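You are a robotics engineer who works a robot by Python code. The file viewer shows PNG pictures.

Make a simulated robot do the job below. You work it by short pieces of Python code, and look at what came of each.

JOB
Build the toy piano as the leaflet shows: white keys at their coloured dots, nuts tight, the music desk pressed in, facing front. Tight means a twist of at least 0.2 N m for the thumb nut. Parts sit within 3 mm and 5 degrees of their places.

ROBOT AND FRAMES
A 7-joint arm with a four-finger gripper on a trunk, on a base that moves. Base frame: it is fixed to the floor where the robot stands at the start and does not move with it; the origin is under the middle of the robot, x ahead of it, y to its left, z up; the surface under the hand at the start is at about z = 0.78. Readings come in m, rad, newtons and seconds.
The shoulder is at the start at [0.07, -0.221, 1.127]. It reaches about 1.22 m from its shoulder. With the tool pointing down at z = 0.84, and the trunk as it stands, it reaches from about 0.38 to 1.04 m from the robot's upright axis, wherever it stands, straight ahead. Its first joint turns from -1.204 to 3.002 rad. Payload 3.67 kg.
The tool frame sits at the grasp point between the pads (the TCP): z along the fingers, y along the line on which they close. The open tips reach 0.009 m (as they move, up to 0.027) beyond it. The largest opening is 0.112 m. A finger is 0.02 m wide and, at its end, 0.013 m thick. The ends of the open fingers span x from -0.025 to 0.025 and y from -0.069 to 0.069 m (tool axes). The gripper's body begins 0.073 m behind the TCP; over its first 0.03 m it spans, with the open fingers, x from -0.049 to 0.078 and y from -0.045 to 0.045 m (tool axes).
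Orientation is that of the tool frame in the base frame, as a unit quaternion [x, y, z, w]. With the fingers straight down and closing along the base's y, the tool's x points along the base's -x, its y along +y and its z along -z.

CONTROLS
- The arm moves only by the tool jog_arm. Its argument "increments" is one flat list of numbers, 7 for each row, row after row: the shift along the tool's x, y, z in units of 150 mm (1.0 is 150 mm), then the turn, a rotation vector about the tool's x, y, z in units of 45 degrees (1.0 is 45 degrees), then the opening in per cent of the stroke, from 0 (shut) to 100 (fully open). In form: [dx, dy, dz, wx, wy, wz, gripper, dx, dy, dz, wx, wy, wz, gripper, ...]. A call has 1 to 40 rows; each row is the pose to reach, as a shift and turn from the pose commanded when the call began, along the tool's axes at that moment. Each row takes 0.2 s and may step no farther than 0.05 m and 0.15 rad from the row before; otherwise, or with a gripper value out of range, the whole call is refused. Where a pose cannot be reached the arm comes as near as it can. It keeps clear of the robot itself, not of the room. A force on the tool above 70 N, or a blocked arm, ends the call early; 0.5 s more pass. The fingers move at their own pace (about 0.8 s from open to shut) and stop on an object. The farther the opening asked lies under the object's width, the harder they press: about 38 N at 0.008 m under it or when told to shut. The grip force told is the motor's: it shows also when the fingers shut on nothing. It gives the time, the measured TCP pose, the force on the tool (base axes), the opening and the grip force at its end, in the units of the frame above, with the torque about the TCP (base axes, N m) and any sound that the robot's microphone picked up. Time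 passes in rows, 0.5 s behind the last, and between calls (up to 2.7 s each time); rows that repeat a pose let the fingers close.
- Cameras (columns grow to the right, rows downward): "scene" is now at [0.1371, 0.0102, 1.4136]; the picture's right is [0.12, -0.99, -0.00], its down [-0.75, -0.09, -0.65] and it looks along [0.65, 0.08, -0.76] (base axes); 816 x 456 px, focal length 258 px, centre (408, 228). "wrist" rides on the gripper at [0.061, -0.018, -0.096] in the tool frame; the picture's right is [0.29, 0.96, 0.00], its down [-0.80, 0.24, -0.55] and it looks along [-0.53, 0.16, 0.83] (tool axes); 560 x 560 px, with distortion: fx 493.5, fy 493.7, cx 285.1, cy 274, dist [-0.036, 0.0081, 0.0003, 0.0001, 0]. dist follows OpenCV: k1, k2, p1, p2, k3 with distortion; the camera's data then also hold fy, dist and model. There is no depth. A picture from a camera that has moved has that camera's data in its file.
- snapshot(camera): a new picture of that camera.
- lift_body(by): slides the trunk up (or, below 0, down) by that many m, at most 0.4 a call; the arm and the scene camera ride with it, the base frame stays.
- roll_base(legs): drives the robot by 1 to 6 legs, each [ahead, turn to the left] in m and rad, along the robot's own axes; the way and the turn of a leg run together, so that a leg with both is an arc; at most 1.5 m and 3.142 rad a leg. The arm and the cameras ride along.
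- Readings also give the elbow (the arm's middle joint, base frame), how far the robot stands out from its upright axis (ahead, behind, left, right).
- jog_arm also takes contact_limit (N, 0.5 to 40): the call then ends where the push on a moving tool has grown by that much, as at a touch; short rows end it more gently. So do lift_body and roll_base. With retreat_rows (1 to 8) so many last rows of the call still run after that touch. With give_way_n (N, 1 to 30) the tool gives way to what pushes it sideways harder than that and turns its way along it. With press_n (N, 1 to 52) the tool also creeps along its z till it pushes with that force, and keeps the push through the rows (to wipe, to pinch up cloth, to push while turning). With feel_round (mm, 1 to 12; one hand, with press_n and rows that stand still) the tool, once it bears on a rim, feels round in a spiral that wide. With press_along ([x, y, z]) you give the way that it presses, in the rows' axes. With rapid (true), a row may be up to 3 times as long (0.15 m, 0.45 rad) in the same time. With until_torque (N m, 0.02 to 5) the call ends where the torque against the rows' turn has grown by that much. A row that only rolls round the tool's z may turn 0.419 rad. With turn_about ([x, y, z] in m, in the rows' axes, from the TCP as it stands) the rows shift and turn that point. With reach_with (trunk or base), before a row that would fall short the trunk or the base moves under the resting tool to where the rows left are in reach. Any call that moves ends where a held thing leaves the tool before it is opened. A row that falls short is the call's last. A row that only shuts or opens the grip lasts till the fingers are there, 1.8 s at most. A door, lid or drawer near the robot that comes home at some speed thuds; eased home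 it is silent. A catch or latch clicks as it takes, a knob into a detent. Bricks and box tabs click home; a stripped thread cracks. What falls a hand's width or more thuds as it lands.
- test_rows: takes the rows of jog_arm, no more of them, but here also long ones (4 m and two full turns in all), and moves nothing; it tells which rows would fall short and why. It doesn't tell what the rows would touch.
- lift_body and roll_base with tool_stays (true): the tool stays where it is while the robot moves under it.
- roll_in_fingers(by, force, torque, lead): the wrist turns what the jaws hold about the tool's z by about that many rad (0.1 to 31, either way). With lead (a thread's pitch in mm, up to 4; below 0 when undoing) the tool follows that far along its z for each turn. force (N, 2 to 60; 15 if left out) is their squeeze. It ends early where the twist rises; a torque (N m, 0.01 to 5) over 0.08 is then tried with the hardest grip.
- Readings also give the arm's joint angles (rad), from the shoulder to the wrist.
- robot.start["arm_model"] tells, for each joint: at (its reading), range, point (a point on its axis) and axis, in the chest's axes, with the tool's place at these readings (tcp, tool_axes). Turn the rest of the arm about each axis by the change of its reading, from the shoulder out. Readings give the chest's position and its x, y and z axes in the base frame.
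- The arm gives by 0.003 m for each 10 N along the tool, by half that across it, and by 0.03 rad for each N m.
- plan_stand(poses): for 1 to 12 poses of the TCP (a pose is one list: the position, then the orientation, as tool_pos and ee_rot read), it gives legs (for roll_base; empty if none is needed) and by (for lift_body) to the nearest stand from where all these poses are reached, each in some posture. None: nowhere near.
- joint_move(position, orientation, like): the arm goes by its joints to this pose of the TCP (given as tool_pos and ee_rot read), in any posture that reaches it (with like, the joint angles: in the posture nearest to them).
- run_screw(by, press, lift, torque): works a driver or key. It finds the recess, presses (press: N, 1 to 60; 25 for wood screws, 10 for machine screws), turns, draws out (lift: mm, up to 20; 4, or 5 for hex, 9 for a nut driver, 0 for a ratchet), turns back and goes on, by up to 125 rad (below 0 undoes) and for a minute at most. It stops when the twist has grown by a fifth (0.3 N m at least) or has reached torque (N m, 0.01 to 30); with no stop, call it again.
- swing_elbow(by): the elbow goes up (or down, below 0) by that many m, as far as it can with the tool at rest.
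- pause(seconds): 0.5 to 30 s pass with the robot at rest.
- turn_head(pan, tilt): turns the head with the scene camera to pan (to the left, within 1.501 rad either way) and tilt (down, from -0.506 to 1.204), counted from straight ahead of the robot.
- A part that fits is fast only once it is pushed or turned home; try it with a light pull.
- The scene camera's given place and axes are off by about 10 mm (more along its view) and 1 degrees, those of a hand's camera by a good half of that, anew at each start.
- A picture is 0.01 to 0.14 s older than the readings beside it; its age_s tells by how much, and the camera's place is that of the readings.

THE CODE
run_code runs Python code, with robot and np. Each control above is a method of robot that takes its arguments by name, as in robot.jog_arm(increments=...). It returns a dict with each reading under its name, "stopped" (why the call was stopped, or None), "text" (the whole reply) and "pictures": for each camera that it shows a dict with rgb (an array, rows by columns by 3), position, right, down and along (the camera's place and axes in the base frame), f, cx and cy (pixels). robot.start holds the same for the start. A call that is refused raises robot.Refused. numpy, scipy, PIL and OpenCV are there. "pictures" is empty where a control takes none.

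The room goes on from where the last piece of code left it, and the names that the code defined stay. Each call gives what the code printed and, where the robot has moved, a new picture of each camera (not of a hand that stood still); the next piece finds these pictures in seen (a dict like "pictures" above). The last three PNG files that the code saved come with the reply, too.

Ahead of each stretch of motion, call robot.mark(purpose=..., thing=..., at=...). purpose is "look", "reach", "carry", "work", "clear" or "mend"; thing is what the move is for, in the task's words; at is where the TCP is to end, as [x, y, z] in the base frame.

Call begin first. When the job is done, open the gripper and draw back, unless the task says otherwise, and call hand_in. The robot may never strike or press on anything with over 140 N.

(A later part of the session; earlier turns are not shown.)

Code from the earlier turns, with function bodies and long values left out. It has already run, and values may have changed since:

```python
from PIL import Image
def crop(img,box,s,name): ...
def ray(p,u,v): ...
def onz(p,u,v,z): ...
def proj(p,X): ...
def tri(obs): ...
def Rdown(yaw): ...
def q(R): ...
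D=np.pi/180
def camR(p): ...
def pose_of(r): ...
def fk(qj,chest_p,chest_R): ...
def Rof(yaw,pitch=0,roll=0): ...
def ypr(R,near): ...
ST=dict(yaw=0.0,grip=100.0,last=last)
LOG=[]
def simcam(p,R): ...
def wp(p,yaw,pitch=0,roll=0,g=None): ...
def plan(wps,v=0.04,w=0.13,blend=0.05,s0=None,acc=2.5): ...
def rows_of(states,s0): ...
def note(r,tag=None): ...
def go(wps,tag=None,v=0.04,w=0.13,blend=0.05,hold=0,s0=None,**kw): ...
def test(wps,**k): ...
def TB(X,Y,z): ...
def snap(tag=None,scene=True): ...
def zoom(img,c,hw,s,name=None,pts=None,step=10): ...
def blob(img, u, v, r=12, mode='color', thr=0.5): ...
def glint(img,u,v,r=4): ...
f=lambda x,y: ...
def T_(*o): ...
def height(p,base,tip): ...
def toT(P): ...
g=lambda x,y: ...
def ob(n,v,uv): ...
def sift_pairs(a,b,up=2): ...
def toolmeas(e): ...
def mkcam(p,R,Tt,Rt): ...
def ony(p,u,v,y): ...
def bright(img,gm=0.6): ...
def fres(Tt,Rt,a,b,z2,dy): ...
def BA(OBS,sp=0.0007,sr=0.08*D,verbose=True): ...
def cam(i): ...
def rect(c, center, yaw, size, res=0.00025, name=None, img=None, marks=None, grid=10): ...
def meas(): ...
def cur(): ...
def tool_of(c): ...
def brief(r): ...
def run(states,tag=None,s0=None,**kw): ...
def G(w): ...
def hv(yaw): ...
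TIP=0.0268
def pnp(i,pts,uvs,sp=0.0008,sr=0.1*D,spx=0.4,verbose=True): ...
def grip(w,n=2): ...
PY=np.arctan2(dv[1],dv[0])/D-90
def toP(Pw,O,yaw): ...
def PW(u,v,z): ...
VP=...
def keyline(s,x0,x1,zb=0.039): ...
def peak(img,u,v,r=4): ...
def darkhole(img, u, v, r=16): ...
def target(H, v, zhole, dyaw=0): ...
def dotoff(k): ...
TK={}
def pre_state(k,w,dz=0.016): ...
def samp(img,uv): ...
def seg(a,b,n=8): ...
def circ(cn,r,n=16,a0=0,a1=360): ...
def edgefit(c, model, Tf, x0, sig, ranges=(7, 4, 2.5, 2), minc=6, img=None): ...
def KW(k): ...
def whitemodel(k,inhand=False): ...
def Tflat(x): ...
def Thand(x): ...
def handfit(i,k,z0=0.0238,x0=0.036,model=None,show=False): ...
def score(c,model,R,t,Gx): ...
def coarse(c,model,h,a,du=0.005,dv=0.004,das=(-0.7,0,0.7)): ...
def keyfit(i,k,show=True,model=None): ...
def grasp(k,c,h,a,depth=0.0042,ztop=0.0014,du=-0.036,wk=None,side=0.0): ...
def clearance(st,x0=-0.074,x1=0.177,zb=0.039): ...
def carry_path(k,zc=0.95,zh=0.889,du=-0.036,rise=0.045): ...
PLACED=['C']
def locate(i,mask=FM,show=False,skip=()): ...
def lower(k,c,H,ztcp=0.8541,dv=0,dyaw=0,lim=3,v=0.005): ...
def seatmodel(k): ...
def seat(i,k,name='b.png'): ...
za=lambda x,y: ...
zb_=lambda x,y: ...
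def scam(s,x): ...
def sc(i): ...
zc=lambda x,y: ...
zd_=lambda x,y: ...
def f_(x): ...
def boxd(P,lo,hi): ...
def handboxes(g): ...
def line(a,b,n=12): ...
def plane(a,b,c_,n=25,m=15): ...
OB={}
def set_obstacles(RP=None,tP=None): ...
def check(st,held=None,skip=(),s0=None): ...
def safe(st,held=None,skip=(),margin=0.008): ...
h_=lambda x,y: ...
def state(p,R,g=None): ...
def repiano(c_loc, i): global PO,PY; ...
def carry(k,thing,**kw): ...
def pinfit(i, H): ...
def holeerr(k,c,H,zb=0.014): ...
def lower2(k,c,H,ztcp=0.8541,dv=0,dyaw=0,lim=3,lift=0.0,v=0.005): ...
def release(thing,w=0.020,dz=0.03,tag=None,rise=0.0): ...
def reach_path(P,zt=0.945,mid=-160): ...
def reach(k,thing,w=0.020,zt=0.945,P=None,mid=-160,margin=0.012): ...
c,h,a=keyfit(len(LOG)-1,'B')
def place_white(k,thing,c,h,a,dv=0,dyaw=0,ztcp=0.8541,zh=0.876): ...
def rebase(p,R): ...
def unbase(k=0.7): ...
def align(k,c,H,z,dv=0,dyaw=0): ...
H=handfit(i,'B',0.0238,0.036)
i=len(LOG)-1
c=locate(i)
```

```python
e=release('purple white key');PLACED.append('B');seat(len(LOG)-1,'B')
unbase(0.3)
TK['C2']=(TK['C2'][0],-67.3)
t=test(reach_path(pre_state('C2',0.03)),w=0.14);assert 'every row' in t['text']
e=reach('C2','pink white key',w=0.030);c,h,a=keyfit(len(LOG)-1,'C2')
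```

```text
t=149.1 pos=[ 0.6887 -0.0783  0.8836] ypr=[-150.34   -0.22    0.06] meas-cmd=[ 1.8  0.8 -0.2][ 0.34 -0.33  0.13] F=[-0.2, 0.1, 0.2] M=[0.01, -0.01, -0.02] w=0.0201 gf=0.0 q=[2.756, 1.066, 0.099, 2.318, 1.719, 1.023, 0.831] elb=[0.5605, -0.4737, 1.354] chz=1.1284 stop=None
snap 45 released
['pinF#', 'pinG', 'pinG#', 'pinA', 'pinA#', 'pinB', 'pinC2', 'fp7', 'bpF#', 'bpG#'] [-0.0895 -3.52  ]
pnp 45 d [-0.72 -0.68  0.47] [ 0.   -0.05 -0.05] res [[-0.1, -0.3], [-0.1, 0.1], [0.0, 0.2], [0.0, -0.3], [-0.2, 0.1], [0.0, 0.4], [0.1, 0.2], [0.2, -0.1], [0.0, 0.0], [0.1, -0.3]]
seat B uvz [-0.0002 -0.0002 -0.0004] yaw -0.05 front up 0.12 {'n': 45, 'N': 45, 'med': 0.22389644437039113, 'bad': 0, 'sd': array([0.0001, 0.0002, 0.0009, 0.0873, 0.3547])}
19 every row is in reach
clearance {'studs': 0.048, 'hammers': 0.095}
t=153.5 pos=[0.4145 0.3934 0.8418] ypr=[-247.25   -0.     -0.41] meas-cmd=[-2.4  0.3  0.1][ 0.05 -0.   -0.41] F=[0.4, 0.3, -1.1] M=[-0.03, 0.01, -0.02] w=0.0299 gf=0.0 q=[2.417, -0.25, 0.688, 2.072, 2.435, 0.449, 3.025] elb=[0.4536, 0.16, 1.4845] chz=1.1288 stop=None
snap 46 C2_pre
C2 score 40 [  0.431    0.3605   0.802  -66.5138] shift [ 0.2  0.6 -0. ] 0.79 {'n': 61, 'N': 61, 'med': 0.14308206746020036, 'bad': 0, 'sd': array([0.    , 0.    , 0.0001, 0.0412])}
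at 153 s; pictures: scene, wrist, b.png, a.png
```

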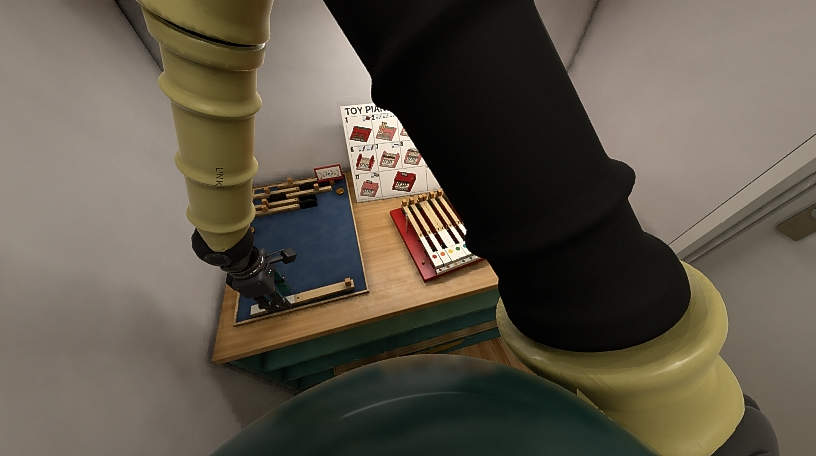

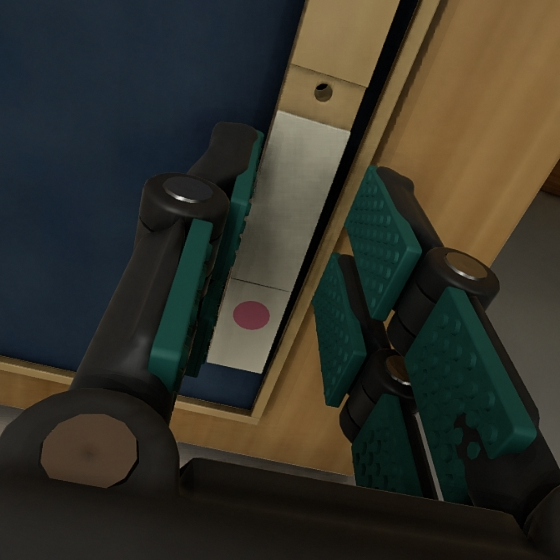

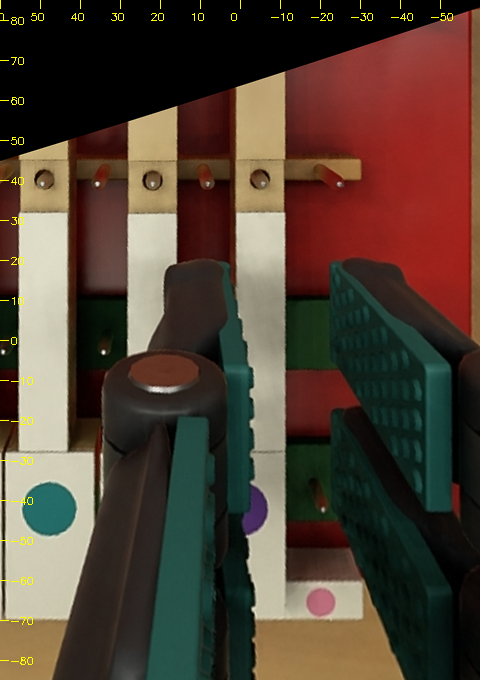

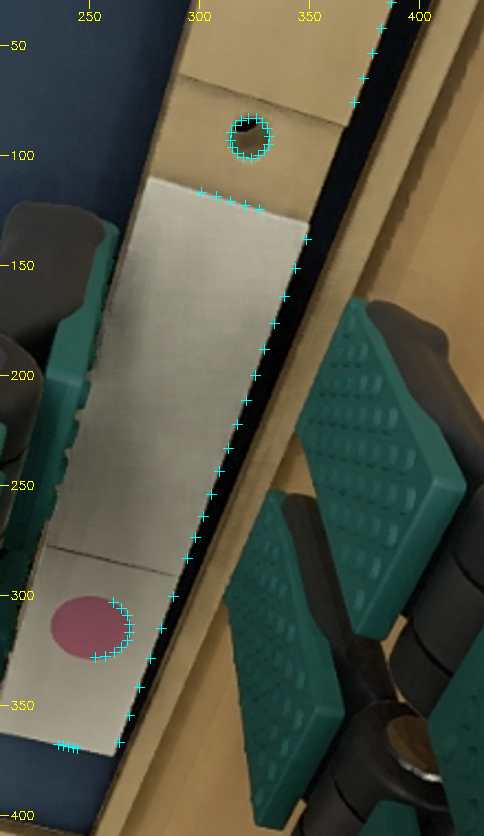

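```python
r=grasp('C2',c,h,a,depth=0.0045);assert abs(r['gripper_width']-0.0225)<0.0015
unbase(0.7)
e=carry('C2','pink white key',zh=0.889);i=len(LOG)-1
H=handfit(i,'C2',0.0243,0.036,show=True);c=locate(i,show=True);holeerr('C2',c,H)
```

```text
t=155.6 pos=[0.4195 0.3916 0.8259] ypr=[-246.84    0.19    0.13] meas-cmd=[ 2.8 -1.9  0.2][-0.33  0.19  0.13] F=[0.7, 0.7, -0.6] M=[-0.02, 0.03, 0.03] w=0.023 gf=26.1 q=[2.389, -0.257, 0.668, 2.065, 2.423, 0.431, 3.016] elb=[0.4599, 0.1682, 1.4722] chz=1.1288 stop=None
   > mean force: [0.09, -0.12, 0.55]
clearance {'studs': 0.011, 'leaflet': 0.07, 'wallL': 0.088}
t=159.9 pos=[ 0.6964 -0.0957  0.888 ] ypr=[-150.71   -0.      0.  ] meas-cmd=[ 0.7 -0.5 -1. ][ 0.09 -0.    0.  ] F=[-0.1, 0.1, -0.3] M=[-0.02, 0.03, 0.07] w=0.023 gf=26.2 q=[2.812, 1.105, 0.058, 2.302, 1.723, 1.059, 0.794] elb=[0.5504, -0.4888, 1.3404] chz=1.1285 stop=None
snap 47 C2_hov
in hand C2 [ 0.0346 -0.0001  0.0248 -0.2559  0.0304] {'n': 55, 'N': 55, 'med': 0.15012540409484482, 'bad': 11, 'sd': array([0.0001, 0.0001, 0.0003, 0.0653, 0.1236])}
['pinG', 'pinG#', 'pinA', 'pinA#', 'pinB', 'bpF#', 'bpG#', 'bpA#'] [-1.6674 -1.7343]
pnp 47 d [-0.01 -0.74  0.54] [ 0.03 -0.03 -0.11] res [[-0.2, 0.0], [0.0, 0.0], [0.1, 0.1], [0.1, -0.0], [0.1, 0.5], [-0.3, -0.2], [0.1, -0.2], [0.1, -0.1]]
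hole (underside) minus pin, mm: [-1.94  0.15] z 0.8487 ypr [ 0.02 -0.08  0.02]
at 160 s; pictures: scene, wrist, b.png, a.png
```

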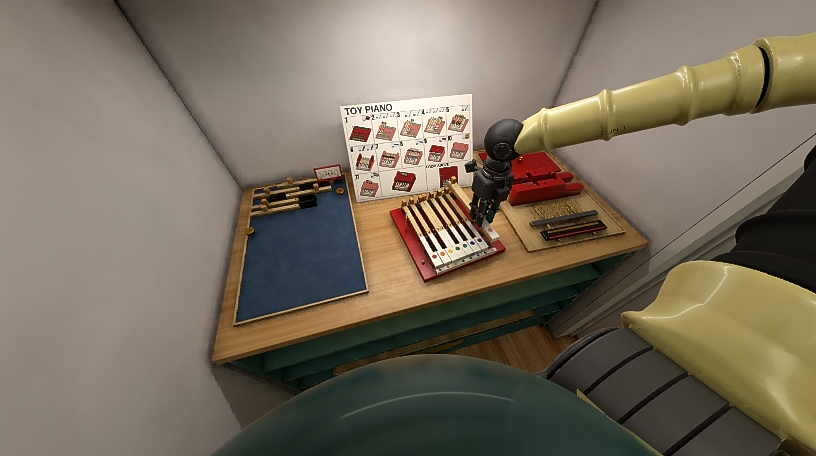

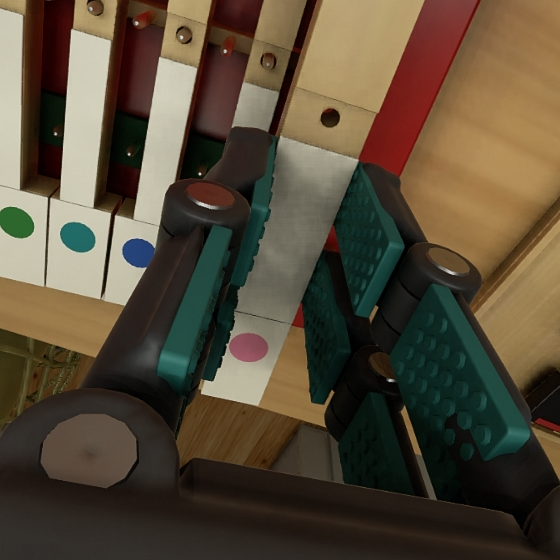

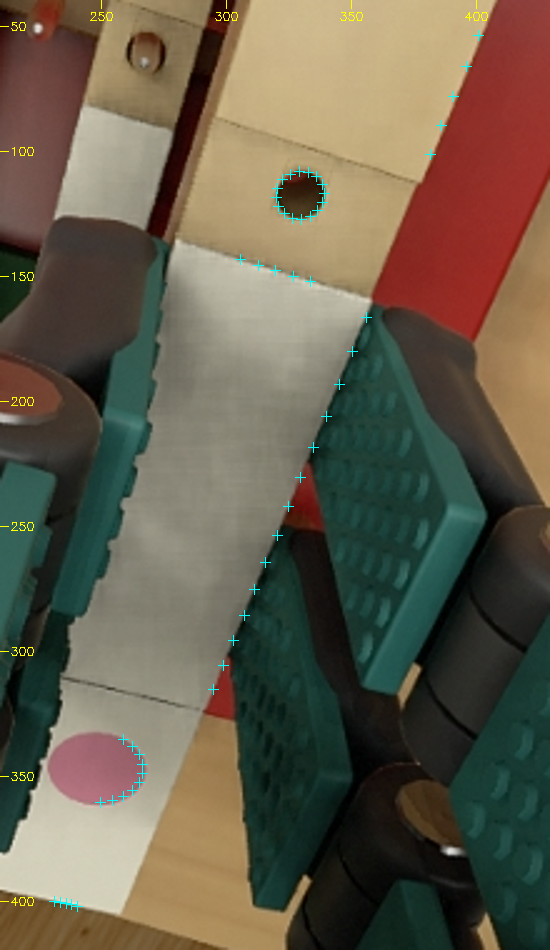

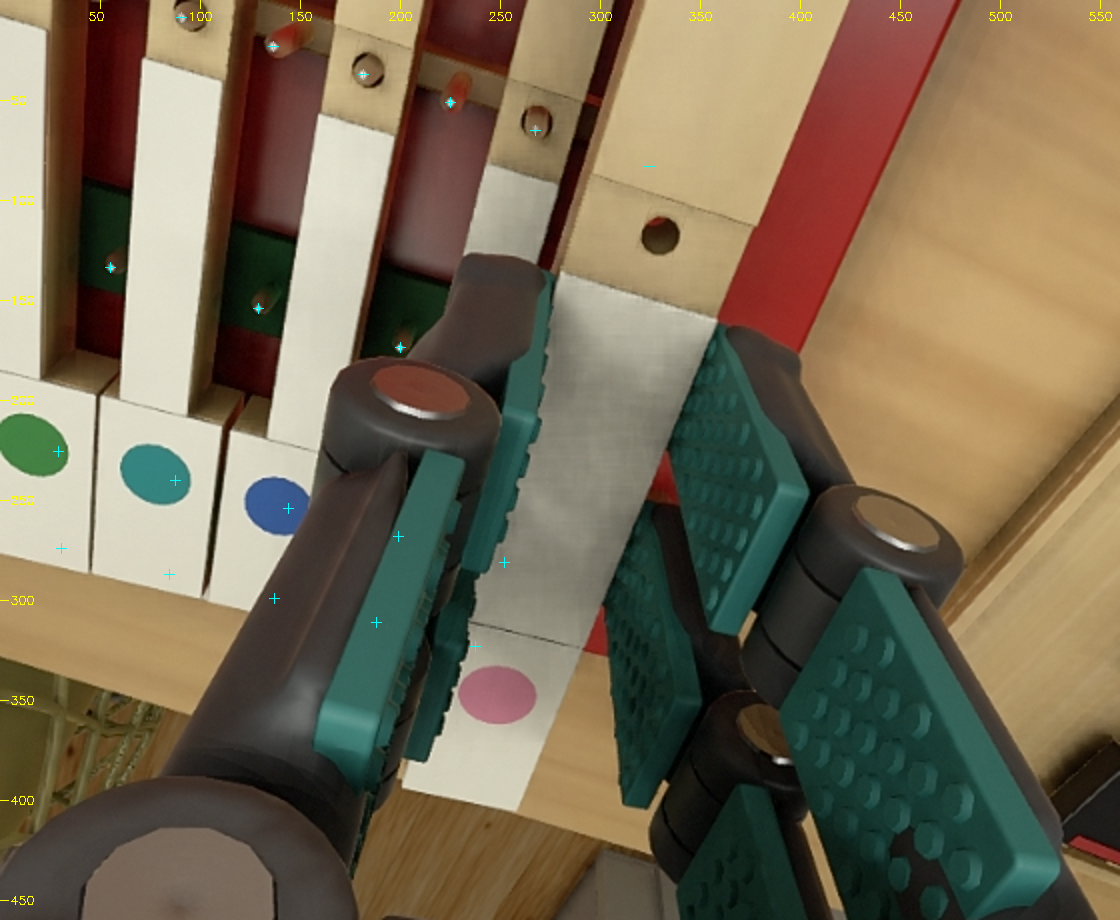

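```python
r=lower2('C2',c,H,dv=-0.0004,dyaw=-0.2,ztcp=0.8543,lift=-0.002)
i=len(LOG)-1;c=locate(i);holeerr('C2',c,H);Image.fromarray(pinfit(i,H)).save('a.png')
```

```text
corr mm [  2.    0.5 -33.2] [-0.1   0.04 -0.01]
t=162.3 pos=[ 0.6983 -0.0951  0.8549] ypr=[-150.71   -0.      0.  ] meas-cmd=[ 1.1 -0.2  0.6][ 0.16  0.04 -0.01] F=[-0.2, -0.5, 0.4] M=[0.0, 0.06, -0.03] w=0.023 gf=25.9 q=[2.726, 1.103, 0.066, 2.293, 1.663, 1.007, 0.822] elb=[0.5655, -0.4834, 1.3295] chz=1.1285 stop=stopped in row 8: the force on the tool changed by as much as was asked; the commanded pose now lies on the row's line, as far along as the tool got
   > stopped in row 8: the force on the tool changed by as much as was asked; the commanded pose now lies on the row's line, as far along as the tool got
snap 48 C2_down
['pinG', 'pinG#', 'pinA', 'pinA#', 'pinB', 'bpF#', 'bpG#'] [ 0.1268 -3.3078]
pnp 48 d [-0.55 -0.5   0.37] [ 0.05 -0.01 -0.06] res [[-0.2, 0.3], [0.0, 0.1], [0.1, -0.1], [0.3, 0.0], [-0.0, 0.0], [-0.4, -0.3], [0.0, -0.2]]
hole (underside) minus pin, mm: [-1.11 -0.55] z 0.816 ypr [ 0.04 -0.08 -0.01]
at 162 s; pictures: scene, wrist, a.png
```

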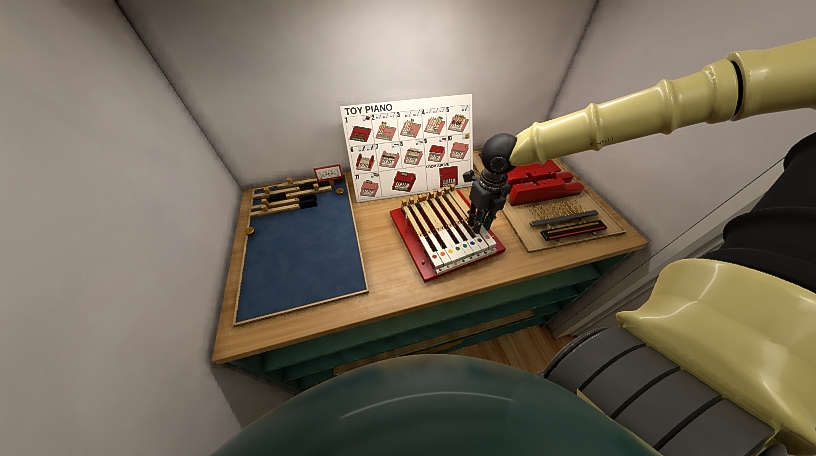

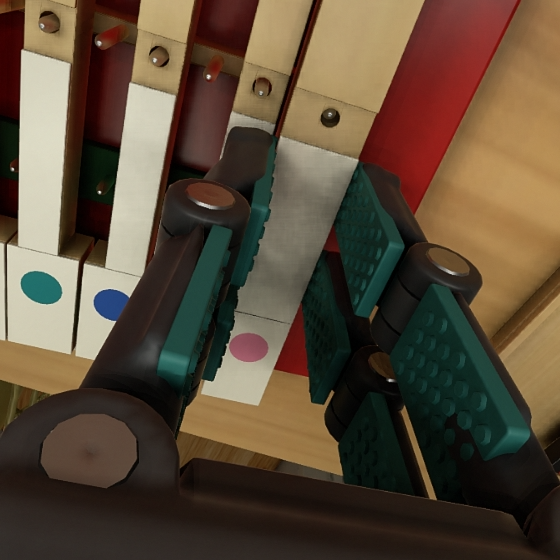

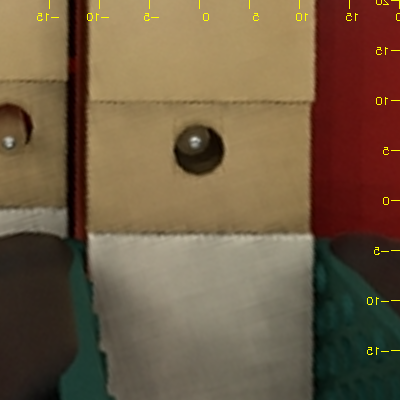

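```python
rebase(*tool_of(c));ST['bias']*=0
e=release('pink white key',w=0.030);PLACED.append('C2');seat(len(LOG)-1,'C2')
zoom(e['scene']['rgb'],(448,235),(70,55),8,'a.png',step=10);
zoom(e['scene']['rgb'],(295,195),(60,35),11,'c.png',step=10);
```

```text
t=164.3 pos=[ 0.6976 -0.0955  0.885 ] ypr=[-150.71   -0.      0.  ] meas-cmd=[1.3 0.2 0.2][0.05 0.08 0.01] F=[-0.2, 0.2, -1.0] M=[0.01, -0.01, 0.01] w=0.0302 gf=0.0 q=[2.808, 1.101, 0.052, 2.299, 1.723, 1.052, 0.791] elb=[0.5507, -0.4882, 1.339] chz=1.1285 stop=None
snap 49 released
['pinG', 'pinG#', 'pinA', 'pinA#', 'pinB', 'pinC2', 'bpF#', 'bpG#'] [-3.01   -3.3475]
pnp 49 d [-0.01 -1.27  0.82] [ 0.03 -0.04 -0.13] res [[-0.3, 0.2], [-0.0, 0.1], [0.1, 0.0], [0.2, -0.1], [0.4, 0.0], [-0.1, 0.4], [-0.2, -0.3], [0.0, -0.3]]
seat C2 uvz [-0.0013 -0.0006 -0.0007] yaw -0.34 front up 0.26 {'n': 45, 'N': 45, 'med': 0.22699679441702955, 'bad': 2, 'sd': array([0.0001, 0.0003, 0.0011, 0.1121, 0.4466])}
at 164 s; pictures: scene, wrist, b.png, a.png, c.png
```

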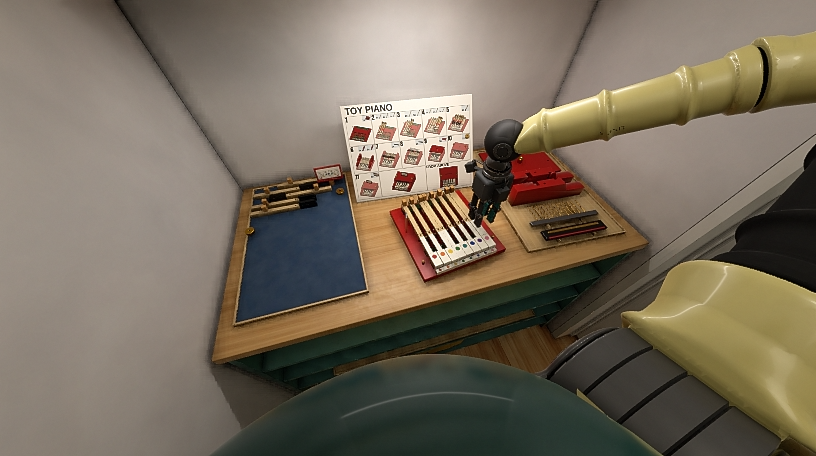

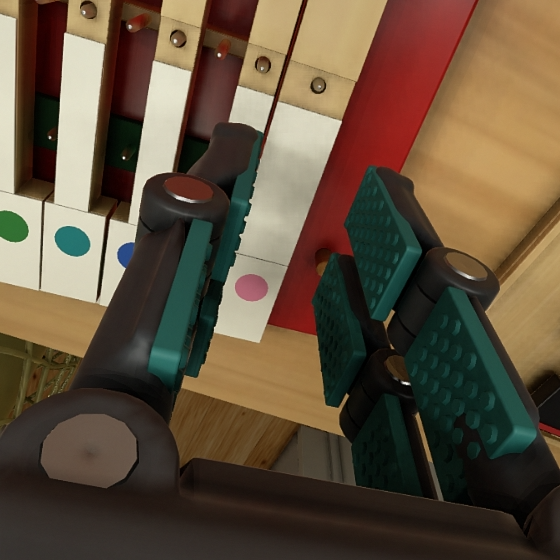

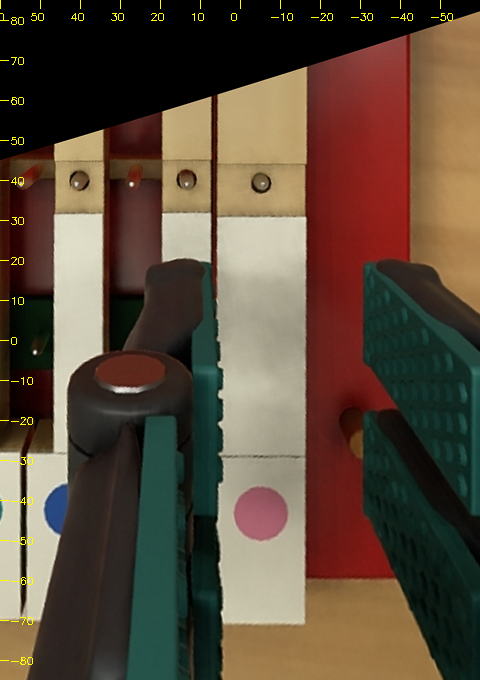

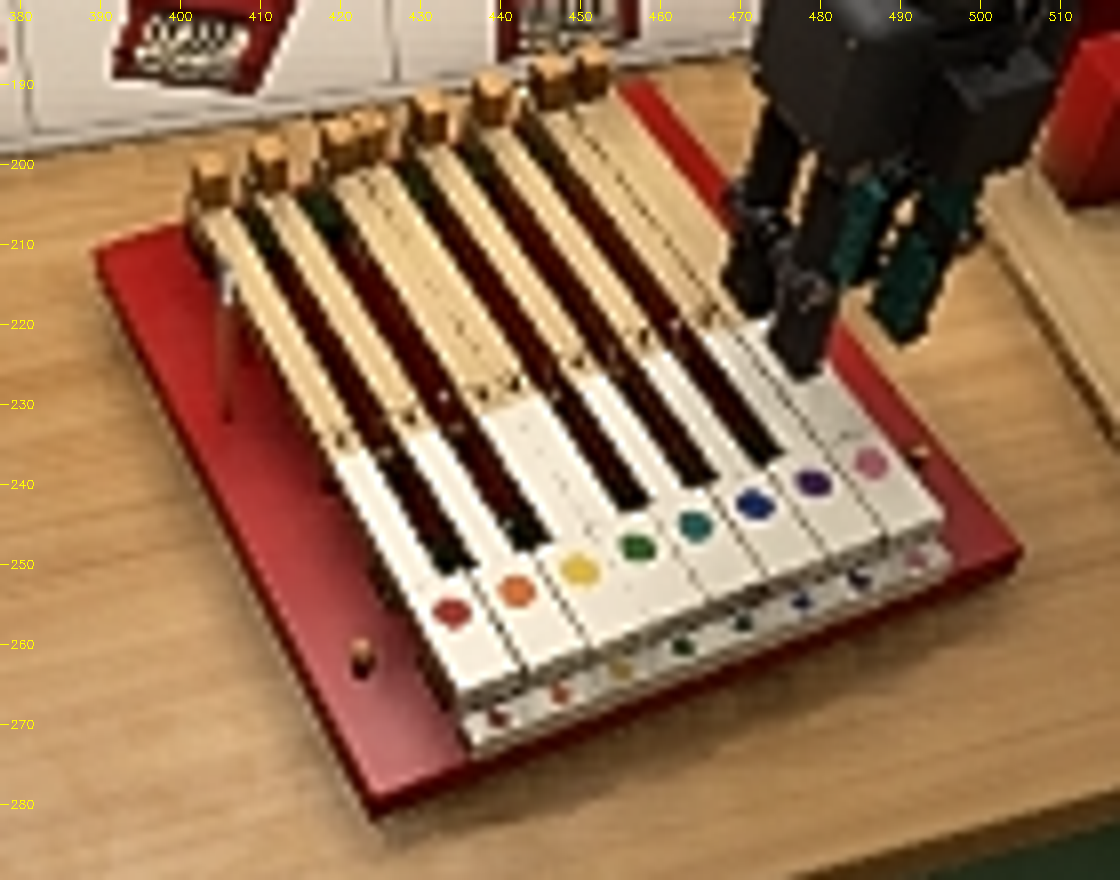

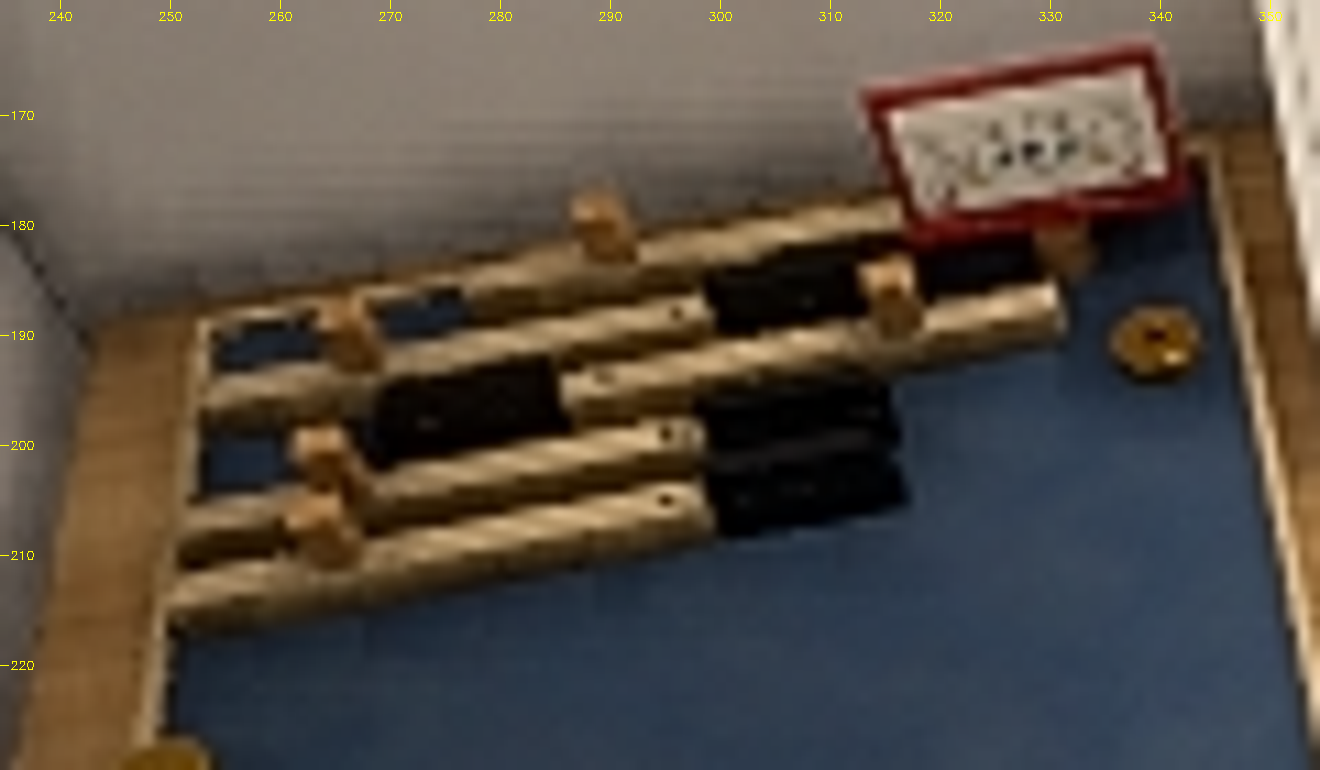

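```python
a=zoom(bright(LOG[24]['wrist']['rgb'],0.5),(470,150),(90,150),4,step=20);b=zoom(bright(LOG[36]['wrist']['rgb'],0.5),(500,200),(60,150),4,step=20)
Image.fromarray(np.hstack([a,b])).save('a.png')
zoom(bright(LOG[17]['wrist']['rgb'],0.5),(480,120),(80,120),4,'b.png',step=20)
s49=sc(49);ze=lambda x,y:(235+x/11-0.45,160+y/11-0.45)
for n,xy,z in(('K1',(665,499),0.802),('K1tail',(170,595),0.802),('K2',(667,433),0.802),('K2tail',(185,520),0.802),('K3',(602,376),0.802),('K3tail',(1058,293),0.802),('K4',(676,313),0.802),('K4tail',(203,388),0.802),('K5tail',(470,277),0.802),('K5ham',(597,205),0.822),('K5b',(890,208),0.802),('K1ham',(313,512),0.822),('wall',(100,327),0.785),('wall',(1250,130),0.785),('deskfoot',(1065,262),0.788),('nut',(1155,335),0.8015)): print(n,toT(onz(s49,*ze(*xy),z)))
```

```text
K1 [0.8691 0.1932 0.802 ]
K1tail [0.8645 0.3319 0.802 ]
K2 [0.8983 0.1932 0.802 ]
K2tail [0.8957 0.3314 0.802 ]
K3 [0.9297 0.2133 0.802 ]
K3tail [0.9336 0.073  0.802 ]
K4 [0.9543 0.1914 0.802 ]
K4tail [0.955 0.333 0.802]
K5tail [0.9887 0.2559 0.802 ]
K5ham [0.9888 0.2098 0.822 ]
K5b [0.9901 0.1239 0.802 ]
K1ham [0.8669 0.2846 0.822 ]
wall [1.0153 0.3786 0.785 ]
wall [1.0239 0.0051 0.785 ]
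deskfoot [0.9656 0.0718 0.788 ]
nut [0.9063 0.0447 0.8015]
at 164 s; pictures: a.png, b.png
```

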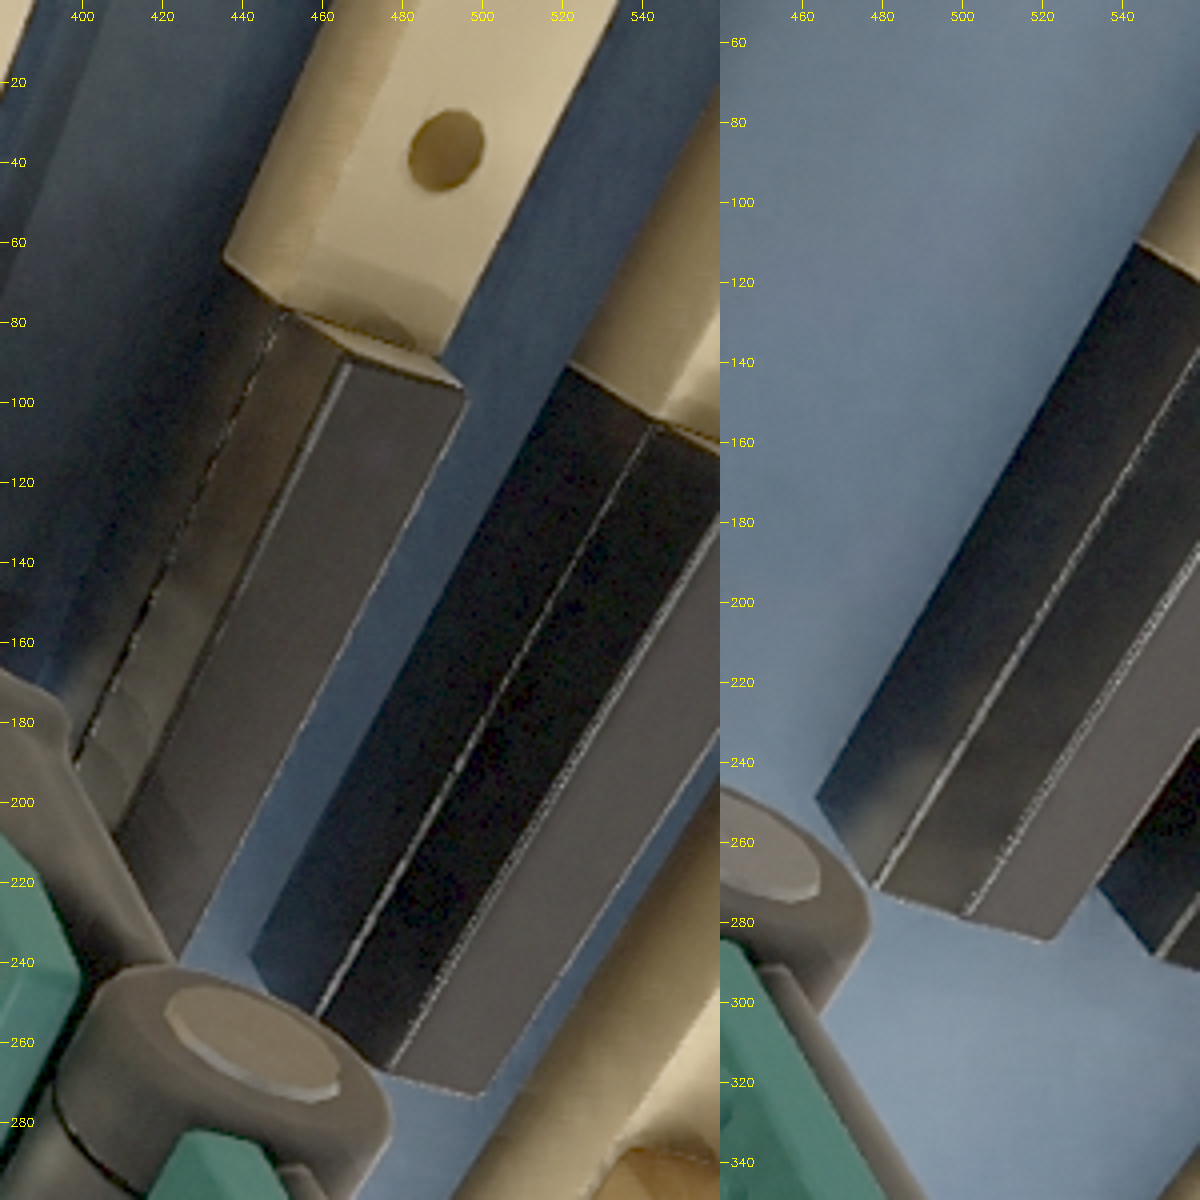

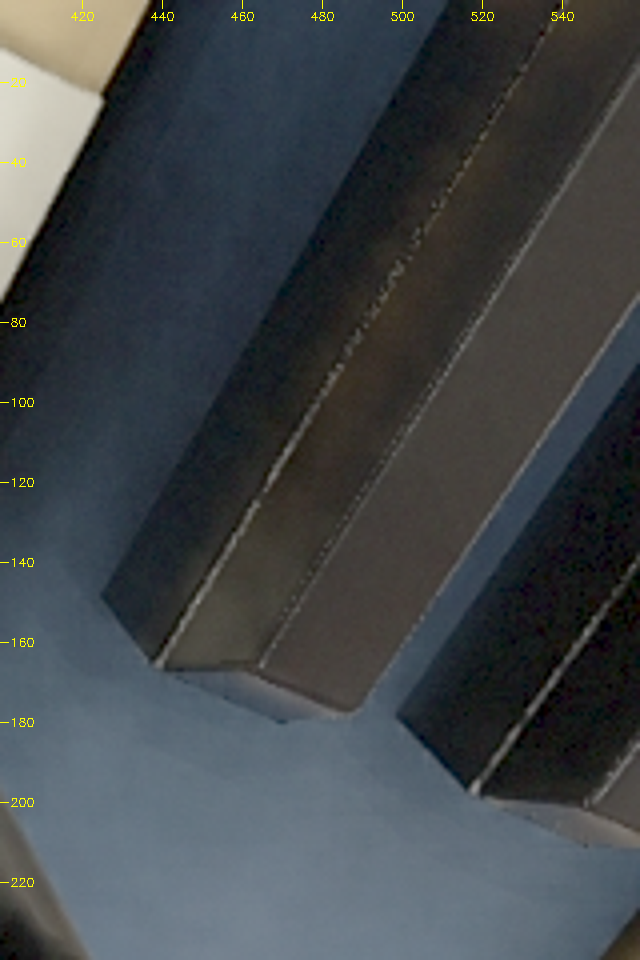

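```python
c24=cam(24);c36=cam(36);zw=0.8025
h1=onz(c24,491,37,zw);a1=112.7
def kf(P,h=h1,a=a1): return np.round(toP(P,h,a)*1000,1)
print(toT(h1))
print('wood edge R',kf(onz(c24,533,0,zw)),kf(onz(c24,489.5,88.5,zw)),'L',kf(onz(c24,450.5,77,zw)),kf(onz(c24,482,0,zw)),'mid line',kf(onz(c24,399,190,zw)),'bottom',kf(onz(c24,435.5,64,zw-0.014)))
for dz in(0.010,0.011,0.012,0.013,0.014): print(dz,kf(onz(c24,466,90,zw+dz)),kf(onz(c24,496.5,98,zw+dz)),kf(onz(c24,409,208,zw+dz)),kf(onz(c24,424.5,240,zw+dz)))
zw2=0.801
print('view36',kf(onz(c36,463.5,249,zw2-0.014)),kf(onz(c36,478,271,zw2)),kf(onz(c36,543,110,zw2-0.014)))
for dz in(0.011,0.012,0.013): print(dz,kf(onz(c36,500.5,278,zw2+dz)),kf(onz(c36,522,284.5,zw2+dz)))
print('K2',kf(onz(c24,442,238,zw-0.014)),kf(onz(c24,522,90.5,zw-0.014)),kf(onz(c24,543,106,zw)),kf(onz(c24,459,253,zw)),kf(onz(c24,476.5,267,zw+0.012)),kf(onz(c24,500.5,273.5,zw+0.012)))
```

```text
[0.8676 0.193  0.8025]
wood edge R [11.  -6.2  0. ] [-12.1  -6.1   0. ] L [-12.3   5.8   0. ] [7.2 6.5 0. ] mid line [-47.7   6.3   0. ] bottom [-11.9   6.7 -14. ]
0.01 [-13.    4.2  10. ] [-12.6  -4.5  10. ] [-48.6   4.8  10. ] [-57.4  -4.3  10. ]
0.011 [-12.8   4.6  11. ] [-12.4  -4.   11. ] [-48.2   5.2  11. ] [-56.9  -3.9  11. ]
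0.012 [-12.7   5.   12. ] [-12.3  -3.6  12. ] [-47.8   5.6  12. ] [-56.4  -3.4  12. ]
0.013 [-12.6   5.4  13. ] [-12.2  -3.1  13. ] [-47.4   6.   13. ] [-56.   -2.9  13. ]
0.014 [-12.4   5.8  14. ] [-12.   -2.6  14. ] [-47.    6.4  14. ] [-55.5  -2.4  14. ]
view36 [-66.2   8.8 -15.5] [-66.6   7.6  -1.5] [-11.9   8.3 -15.5]
0.011 [-61.5   6.    9.5] [-61.9  -2.4   9.5]
0.012 [-61.    6.8  10.5] [-61.4  -1.6  10.5]
0.013 [-60.5   7.5  11.5] [-60.9  -0.8  11.5]
K2 [-66.1 -21.5 -14. ] [-11.4 -22.4 -14. ] [-12.1 -23.2   0. ] [-63.5 -22.5   0. ] [-61.  -23.5  12. ] [-61.1 -32.2  12. ]
at 164 s; pictures: none, as the robot has not moved
```

```python
ZB=0.0108
def blackmodel(inhand=False):
    m=circ((0,0,0),0.0025,16)+seg((0.02,-0.0062,0),(-0.010,-0.0062,0),12)+seg((-0.0612,-0.003,ZB),(-0.0612,0.002,ZB),6)
    if not inhand: m+=seg((-0.015,-0.0044,ZB),(-0.058,-0.0044,ZB),10)
    return m
for n,xy,a in(('K1',(665,499),112.7),('K2',(667,433),112.2),('K3',(602,376),-67.4),('K4',(676,313),110.9)): TK[n]=(onz(s49,*ze(*xy),0.802),a)
TK['K1']=(h1*[1,1,0]+[0,0,0.802],112.7);TK['K2']=(h1*[1,1,0]+[0,0,0.802]-0.0287*hv(112.7+90),112.6)
OB['wallB']=plane(TB(1.018,0.39,0.78),TB(1.05,-0.85,0.78),TB(1.018,0.39,1.3),100,30)
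def pre_black(k,w=0.016,dz=0.021,du=-0.036):
    h,a=TK[k];gp=h+du*hv(a);gp[2]=0.802+ZB-0.008+TIP+dz;return wp(gp,a-180,g=G(w))
unbase(0.3)
e=reach('K1','black key',P=pre_black('K1'));c,h,a=keyfit(len(LOG)-1,'K1',model=blackmodel())
```

```text
clearance {'studs': 0.028, 'hammers': 0.068, 'leaflet': 0.083, 'wallB': 0.095, 'desk': 0.064}
t=168.5 pos=[0.7557 0.4587 0.8511] ypr=[-67.67  -0.16   0.03] meas-cmd=[ 1.   0.8 -1.5][-0.37 -0.16  0.03] F=[0.6, -0.3, 0.0] M=[0.01, 0.01, 0.01] w=0.0163 gf=0.1 q=[1.915, 0.215, 0.915, 1.419, 2.046, 1.089, -0.468] elb=[0.6916, 0.0297, 1.279] chz=1.128 stop=None
snap 50 K1_pre
K1 score 35 [  0.7393   0.4906   0.8018 111.5663] shift [-1.5 -0.5 -0.2] -1.13 {'n': 40, 'N': 44, 'med': 0.19660918730614435, 'bad': 0, 'sd': array([0.0001, 0.0001, 0.0005, 0.0671])}
at 169 s; pictures: scene, wrist, a.png
```

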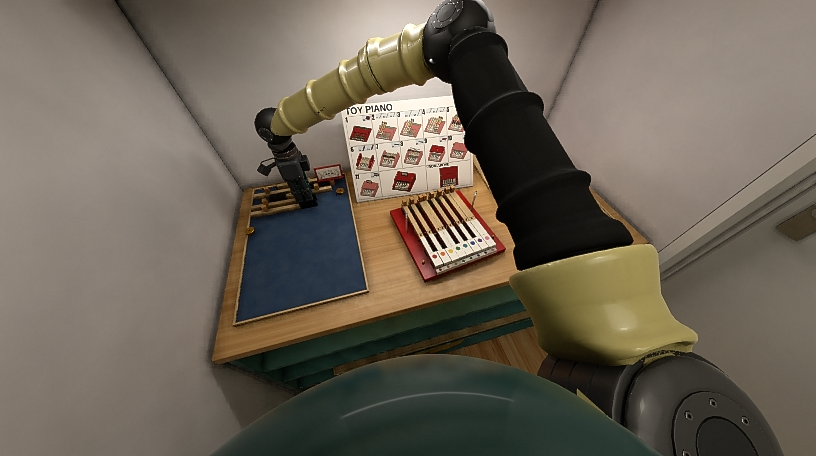

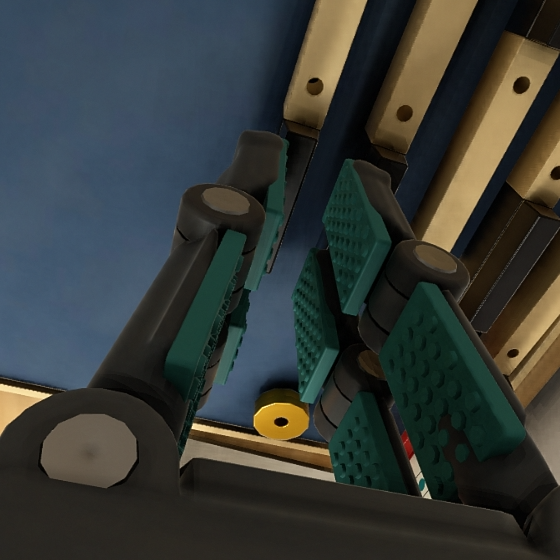

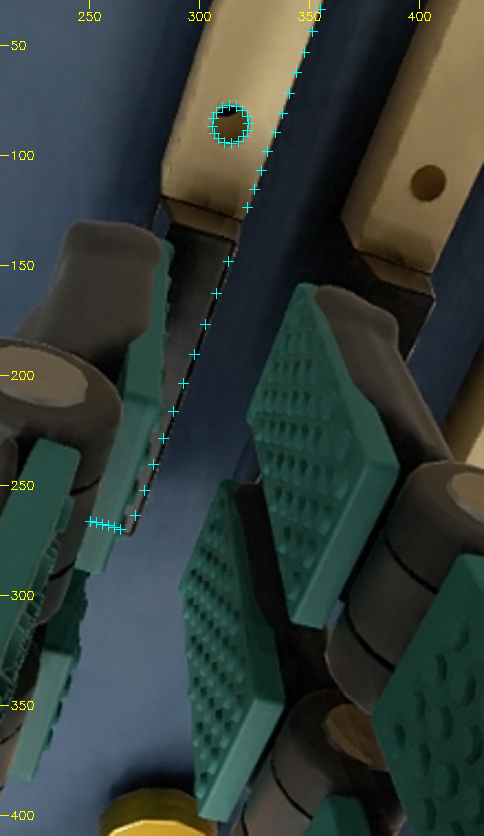

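```python
for n,uv in(('K2',(404,113)),('K3',(522,85)),('K4',(556.5,173)),('K5',(513,353))):
    P=onz(c,*(blob(c['rgb'],*uv,10)[0] if n!='K4' else uv),h[2]);print(n,toT(P))
    if n in TK: TK[n]=(P,TK[n][1])
    else: TK[n]=(P,111.3)
def grasp_black(c,h,a,du=-0.036,depth=0.008):
    return grasp(None,c,h,a,depth=depth,ztop=ZB,du=du,wk=0.0105)
def carry_black(k,thing,zh=0.897,du=-0.036,zc=0.96):
    unbase(0.7)
    W=carry_path(k,zh=zh,du=du,zc=zc,rise=0.06);st=plan(W,w=0.14,blend=[0.03,0.06,0.035])
    safe(st,held=[((-0.031,-0.007,0.018),(0.177,0.007,0.045)),((0.12,-0.007,0.008),(0.14,0.007,0.03))],skip=('hammers',),margin=0.008)
    robot.mark(purpose="carry",thing=thing,at=list(W[-1][:3]-[0,0,0.042]))
    r=run(np.vstack([st,st[-1:]]));return snap(k+'_hov')
r=grasp_black(c,h,111.9);assert 0.008<r['gripper_width']<0.0135
e=carry_black('C#','black key');i=len(LOG)-1
H=handfit(i,'K',0.0300,0.036,model=blackmodel(True),show=True);c=locate(i);holeerr('C#',c,H)
_=rect(c,PW(-0.02,VP['C#'],0.8255),PY*D,(0.14,0.09),res=0.000125,name='a.png',grid=5)
```

```text
K2 [0.8953 0.1944 0.8018]
K3 [0.9254 0.2138 0.8018]
K4 [0.9529 0.1931 0.8018]
K5 [0.984  0.118  0.8018]
t=170.2 pos=[0.7541 0.4566 0.8313] ypr=[-67.73   0.22  -0.13] meas-cmd=[ 1.3 -0.6 -0.1][ 0.37  0.22 -0.13] F=[-0.4, -0.6, 0.4] M=[-0.02, 0.01, -0.02] w=0.0112 gf=27.9 q=[1.897, 0.208, 0.904, 1.422, 2.032, 1.073, -0.457] elb=[0.6931, 0.0316, 1.2703] chz=1.128 stop=None
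   > mean force: [-0.14, -0.42, 0.33]
clearance {'studs': 0.023, 'leaflet': 0.091, 'wallL': 0.053, 'wallB': 0.098, 'desk': 0.06}
t=174.1 pos=[0.6229 0.0412 0.8988] ypr=[-150.68    0.28    0.16] meas-cmd=[2.8 1.  1.8][0.12 0.28 0.16] F=[-0.1, 0.3, -0.8] M=[-0.05, 0.03, 0.01] w=0.0112 gf=28.1 q=[2.564, 0.726, 0.328, 2.381, 1.838, 0.819, 1.101] elb=[0.6032, -0.314, 1.4444] chz=1.1282 stop=None
snap 51 C#_hov
in hand K [ 0.0371 -0.0003  0.0284  0.2683  0.1635] {'n': 34, 'N': 34, 'med': 0.15407903464688907, 'bad': 0, 'sd': array([0.0001, 0.0001, 0.0004, 0.1997, 0.313 ])}
['pinC', 'pinD#', 'pinE', 'pinF', 'pinF#', 'pinG'] [ 1.825  -2.6862]
pnp 51 d [-0.89 -0.56 -0.46] [-0.    0.01 -0.01] res [[0.1, -0.2], [0.2, 0.1], [-0.2, 0.2], [-0.5, 0.1], [0.1, 0.2], [0.2, -0.5]]
hole (underside) minus pin, mm: [1.53 0.62] z 0.8556 ypr [0.19 0.32 0.18]
at 174 s; pictures: scene, wrist, b.png, a.png
```

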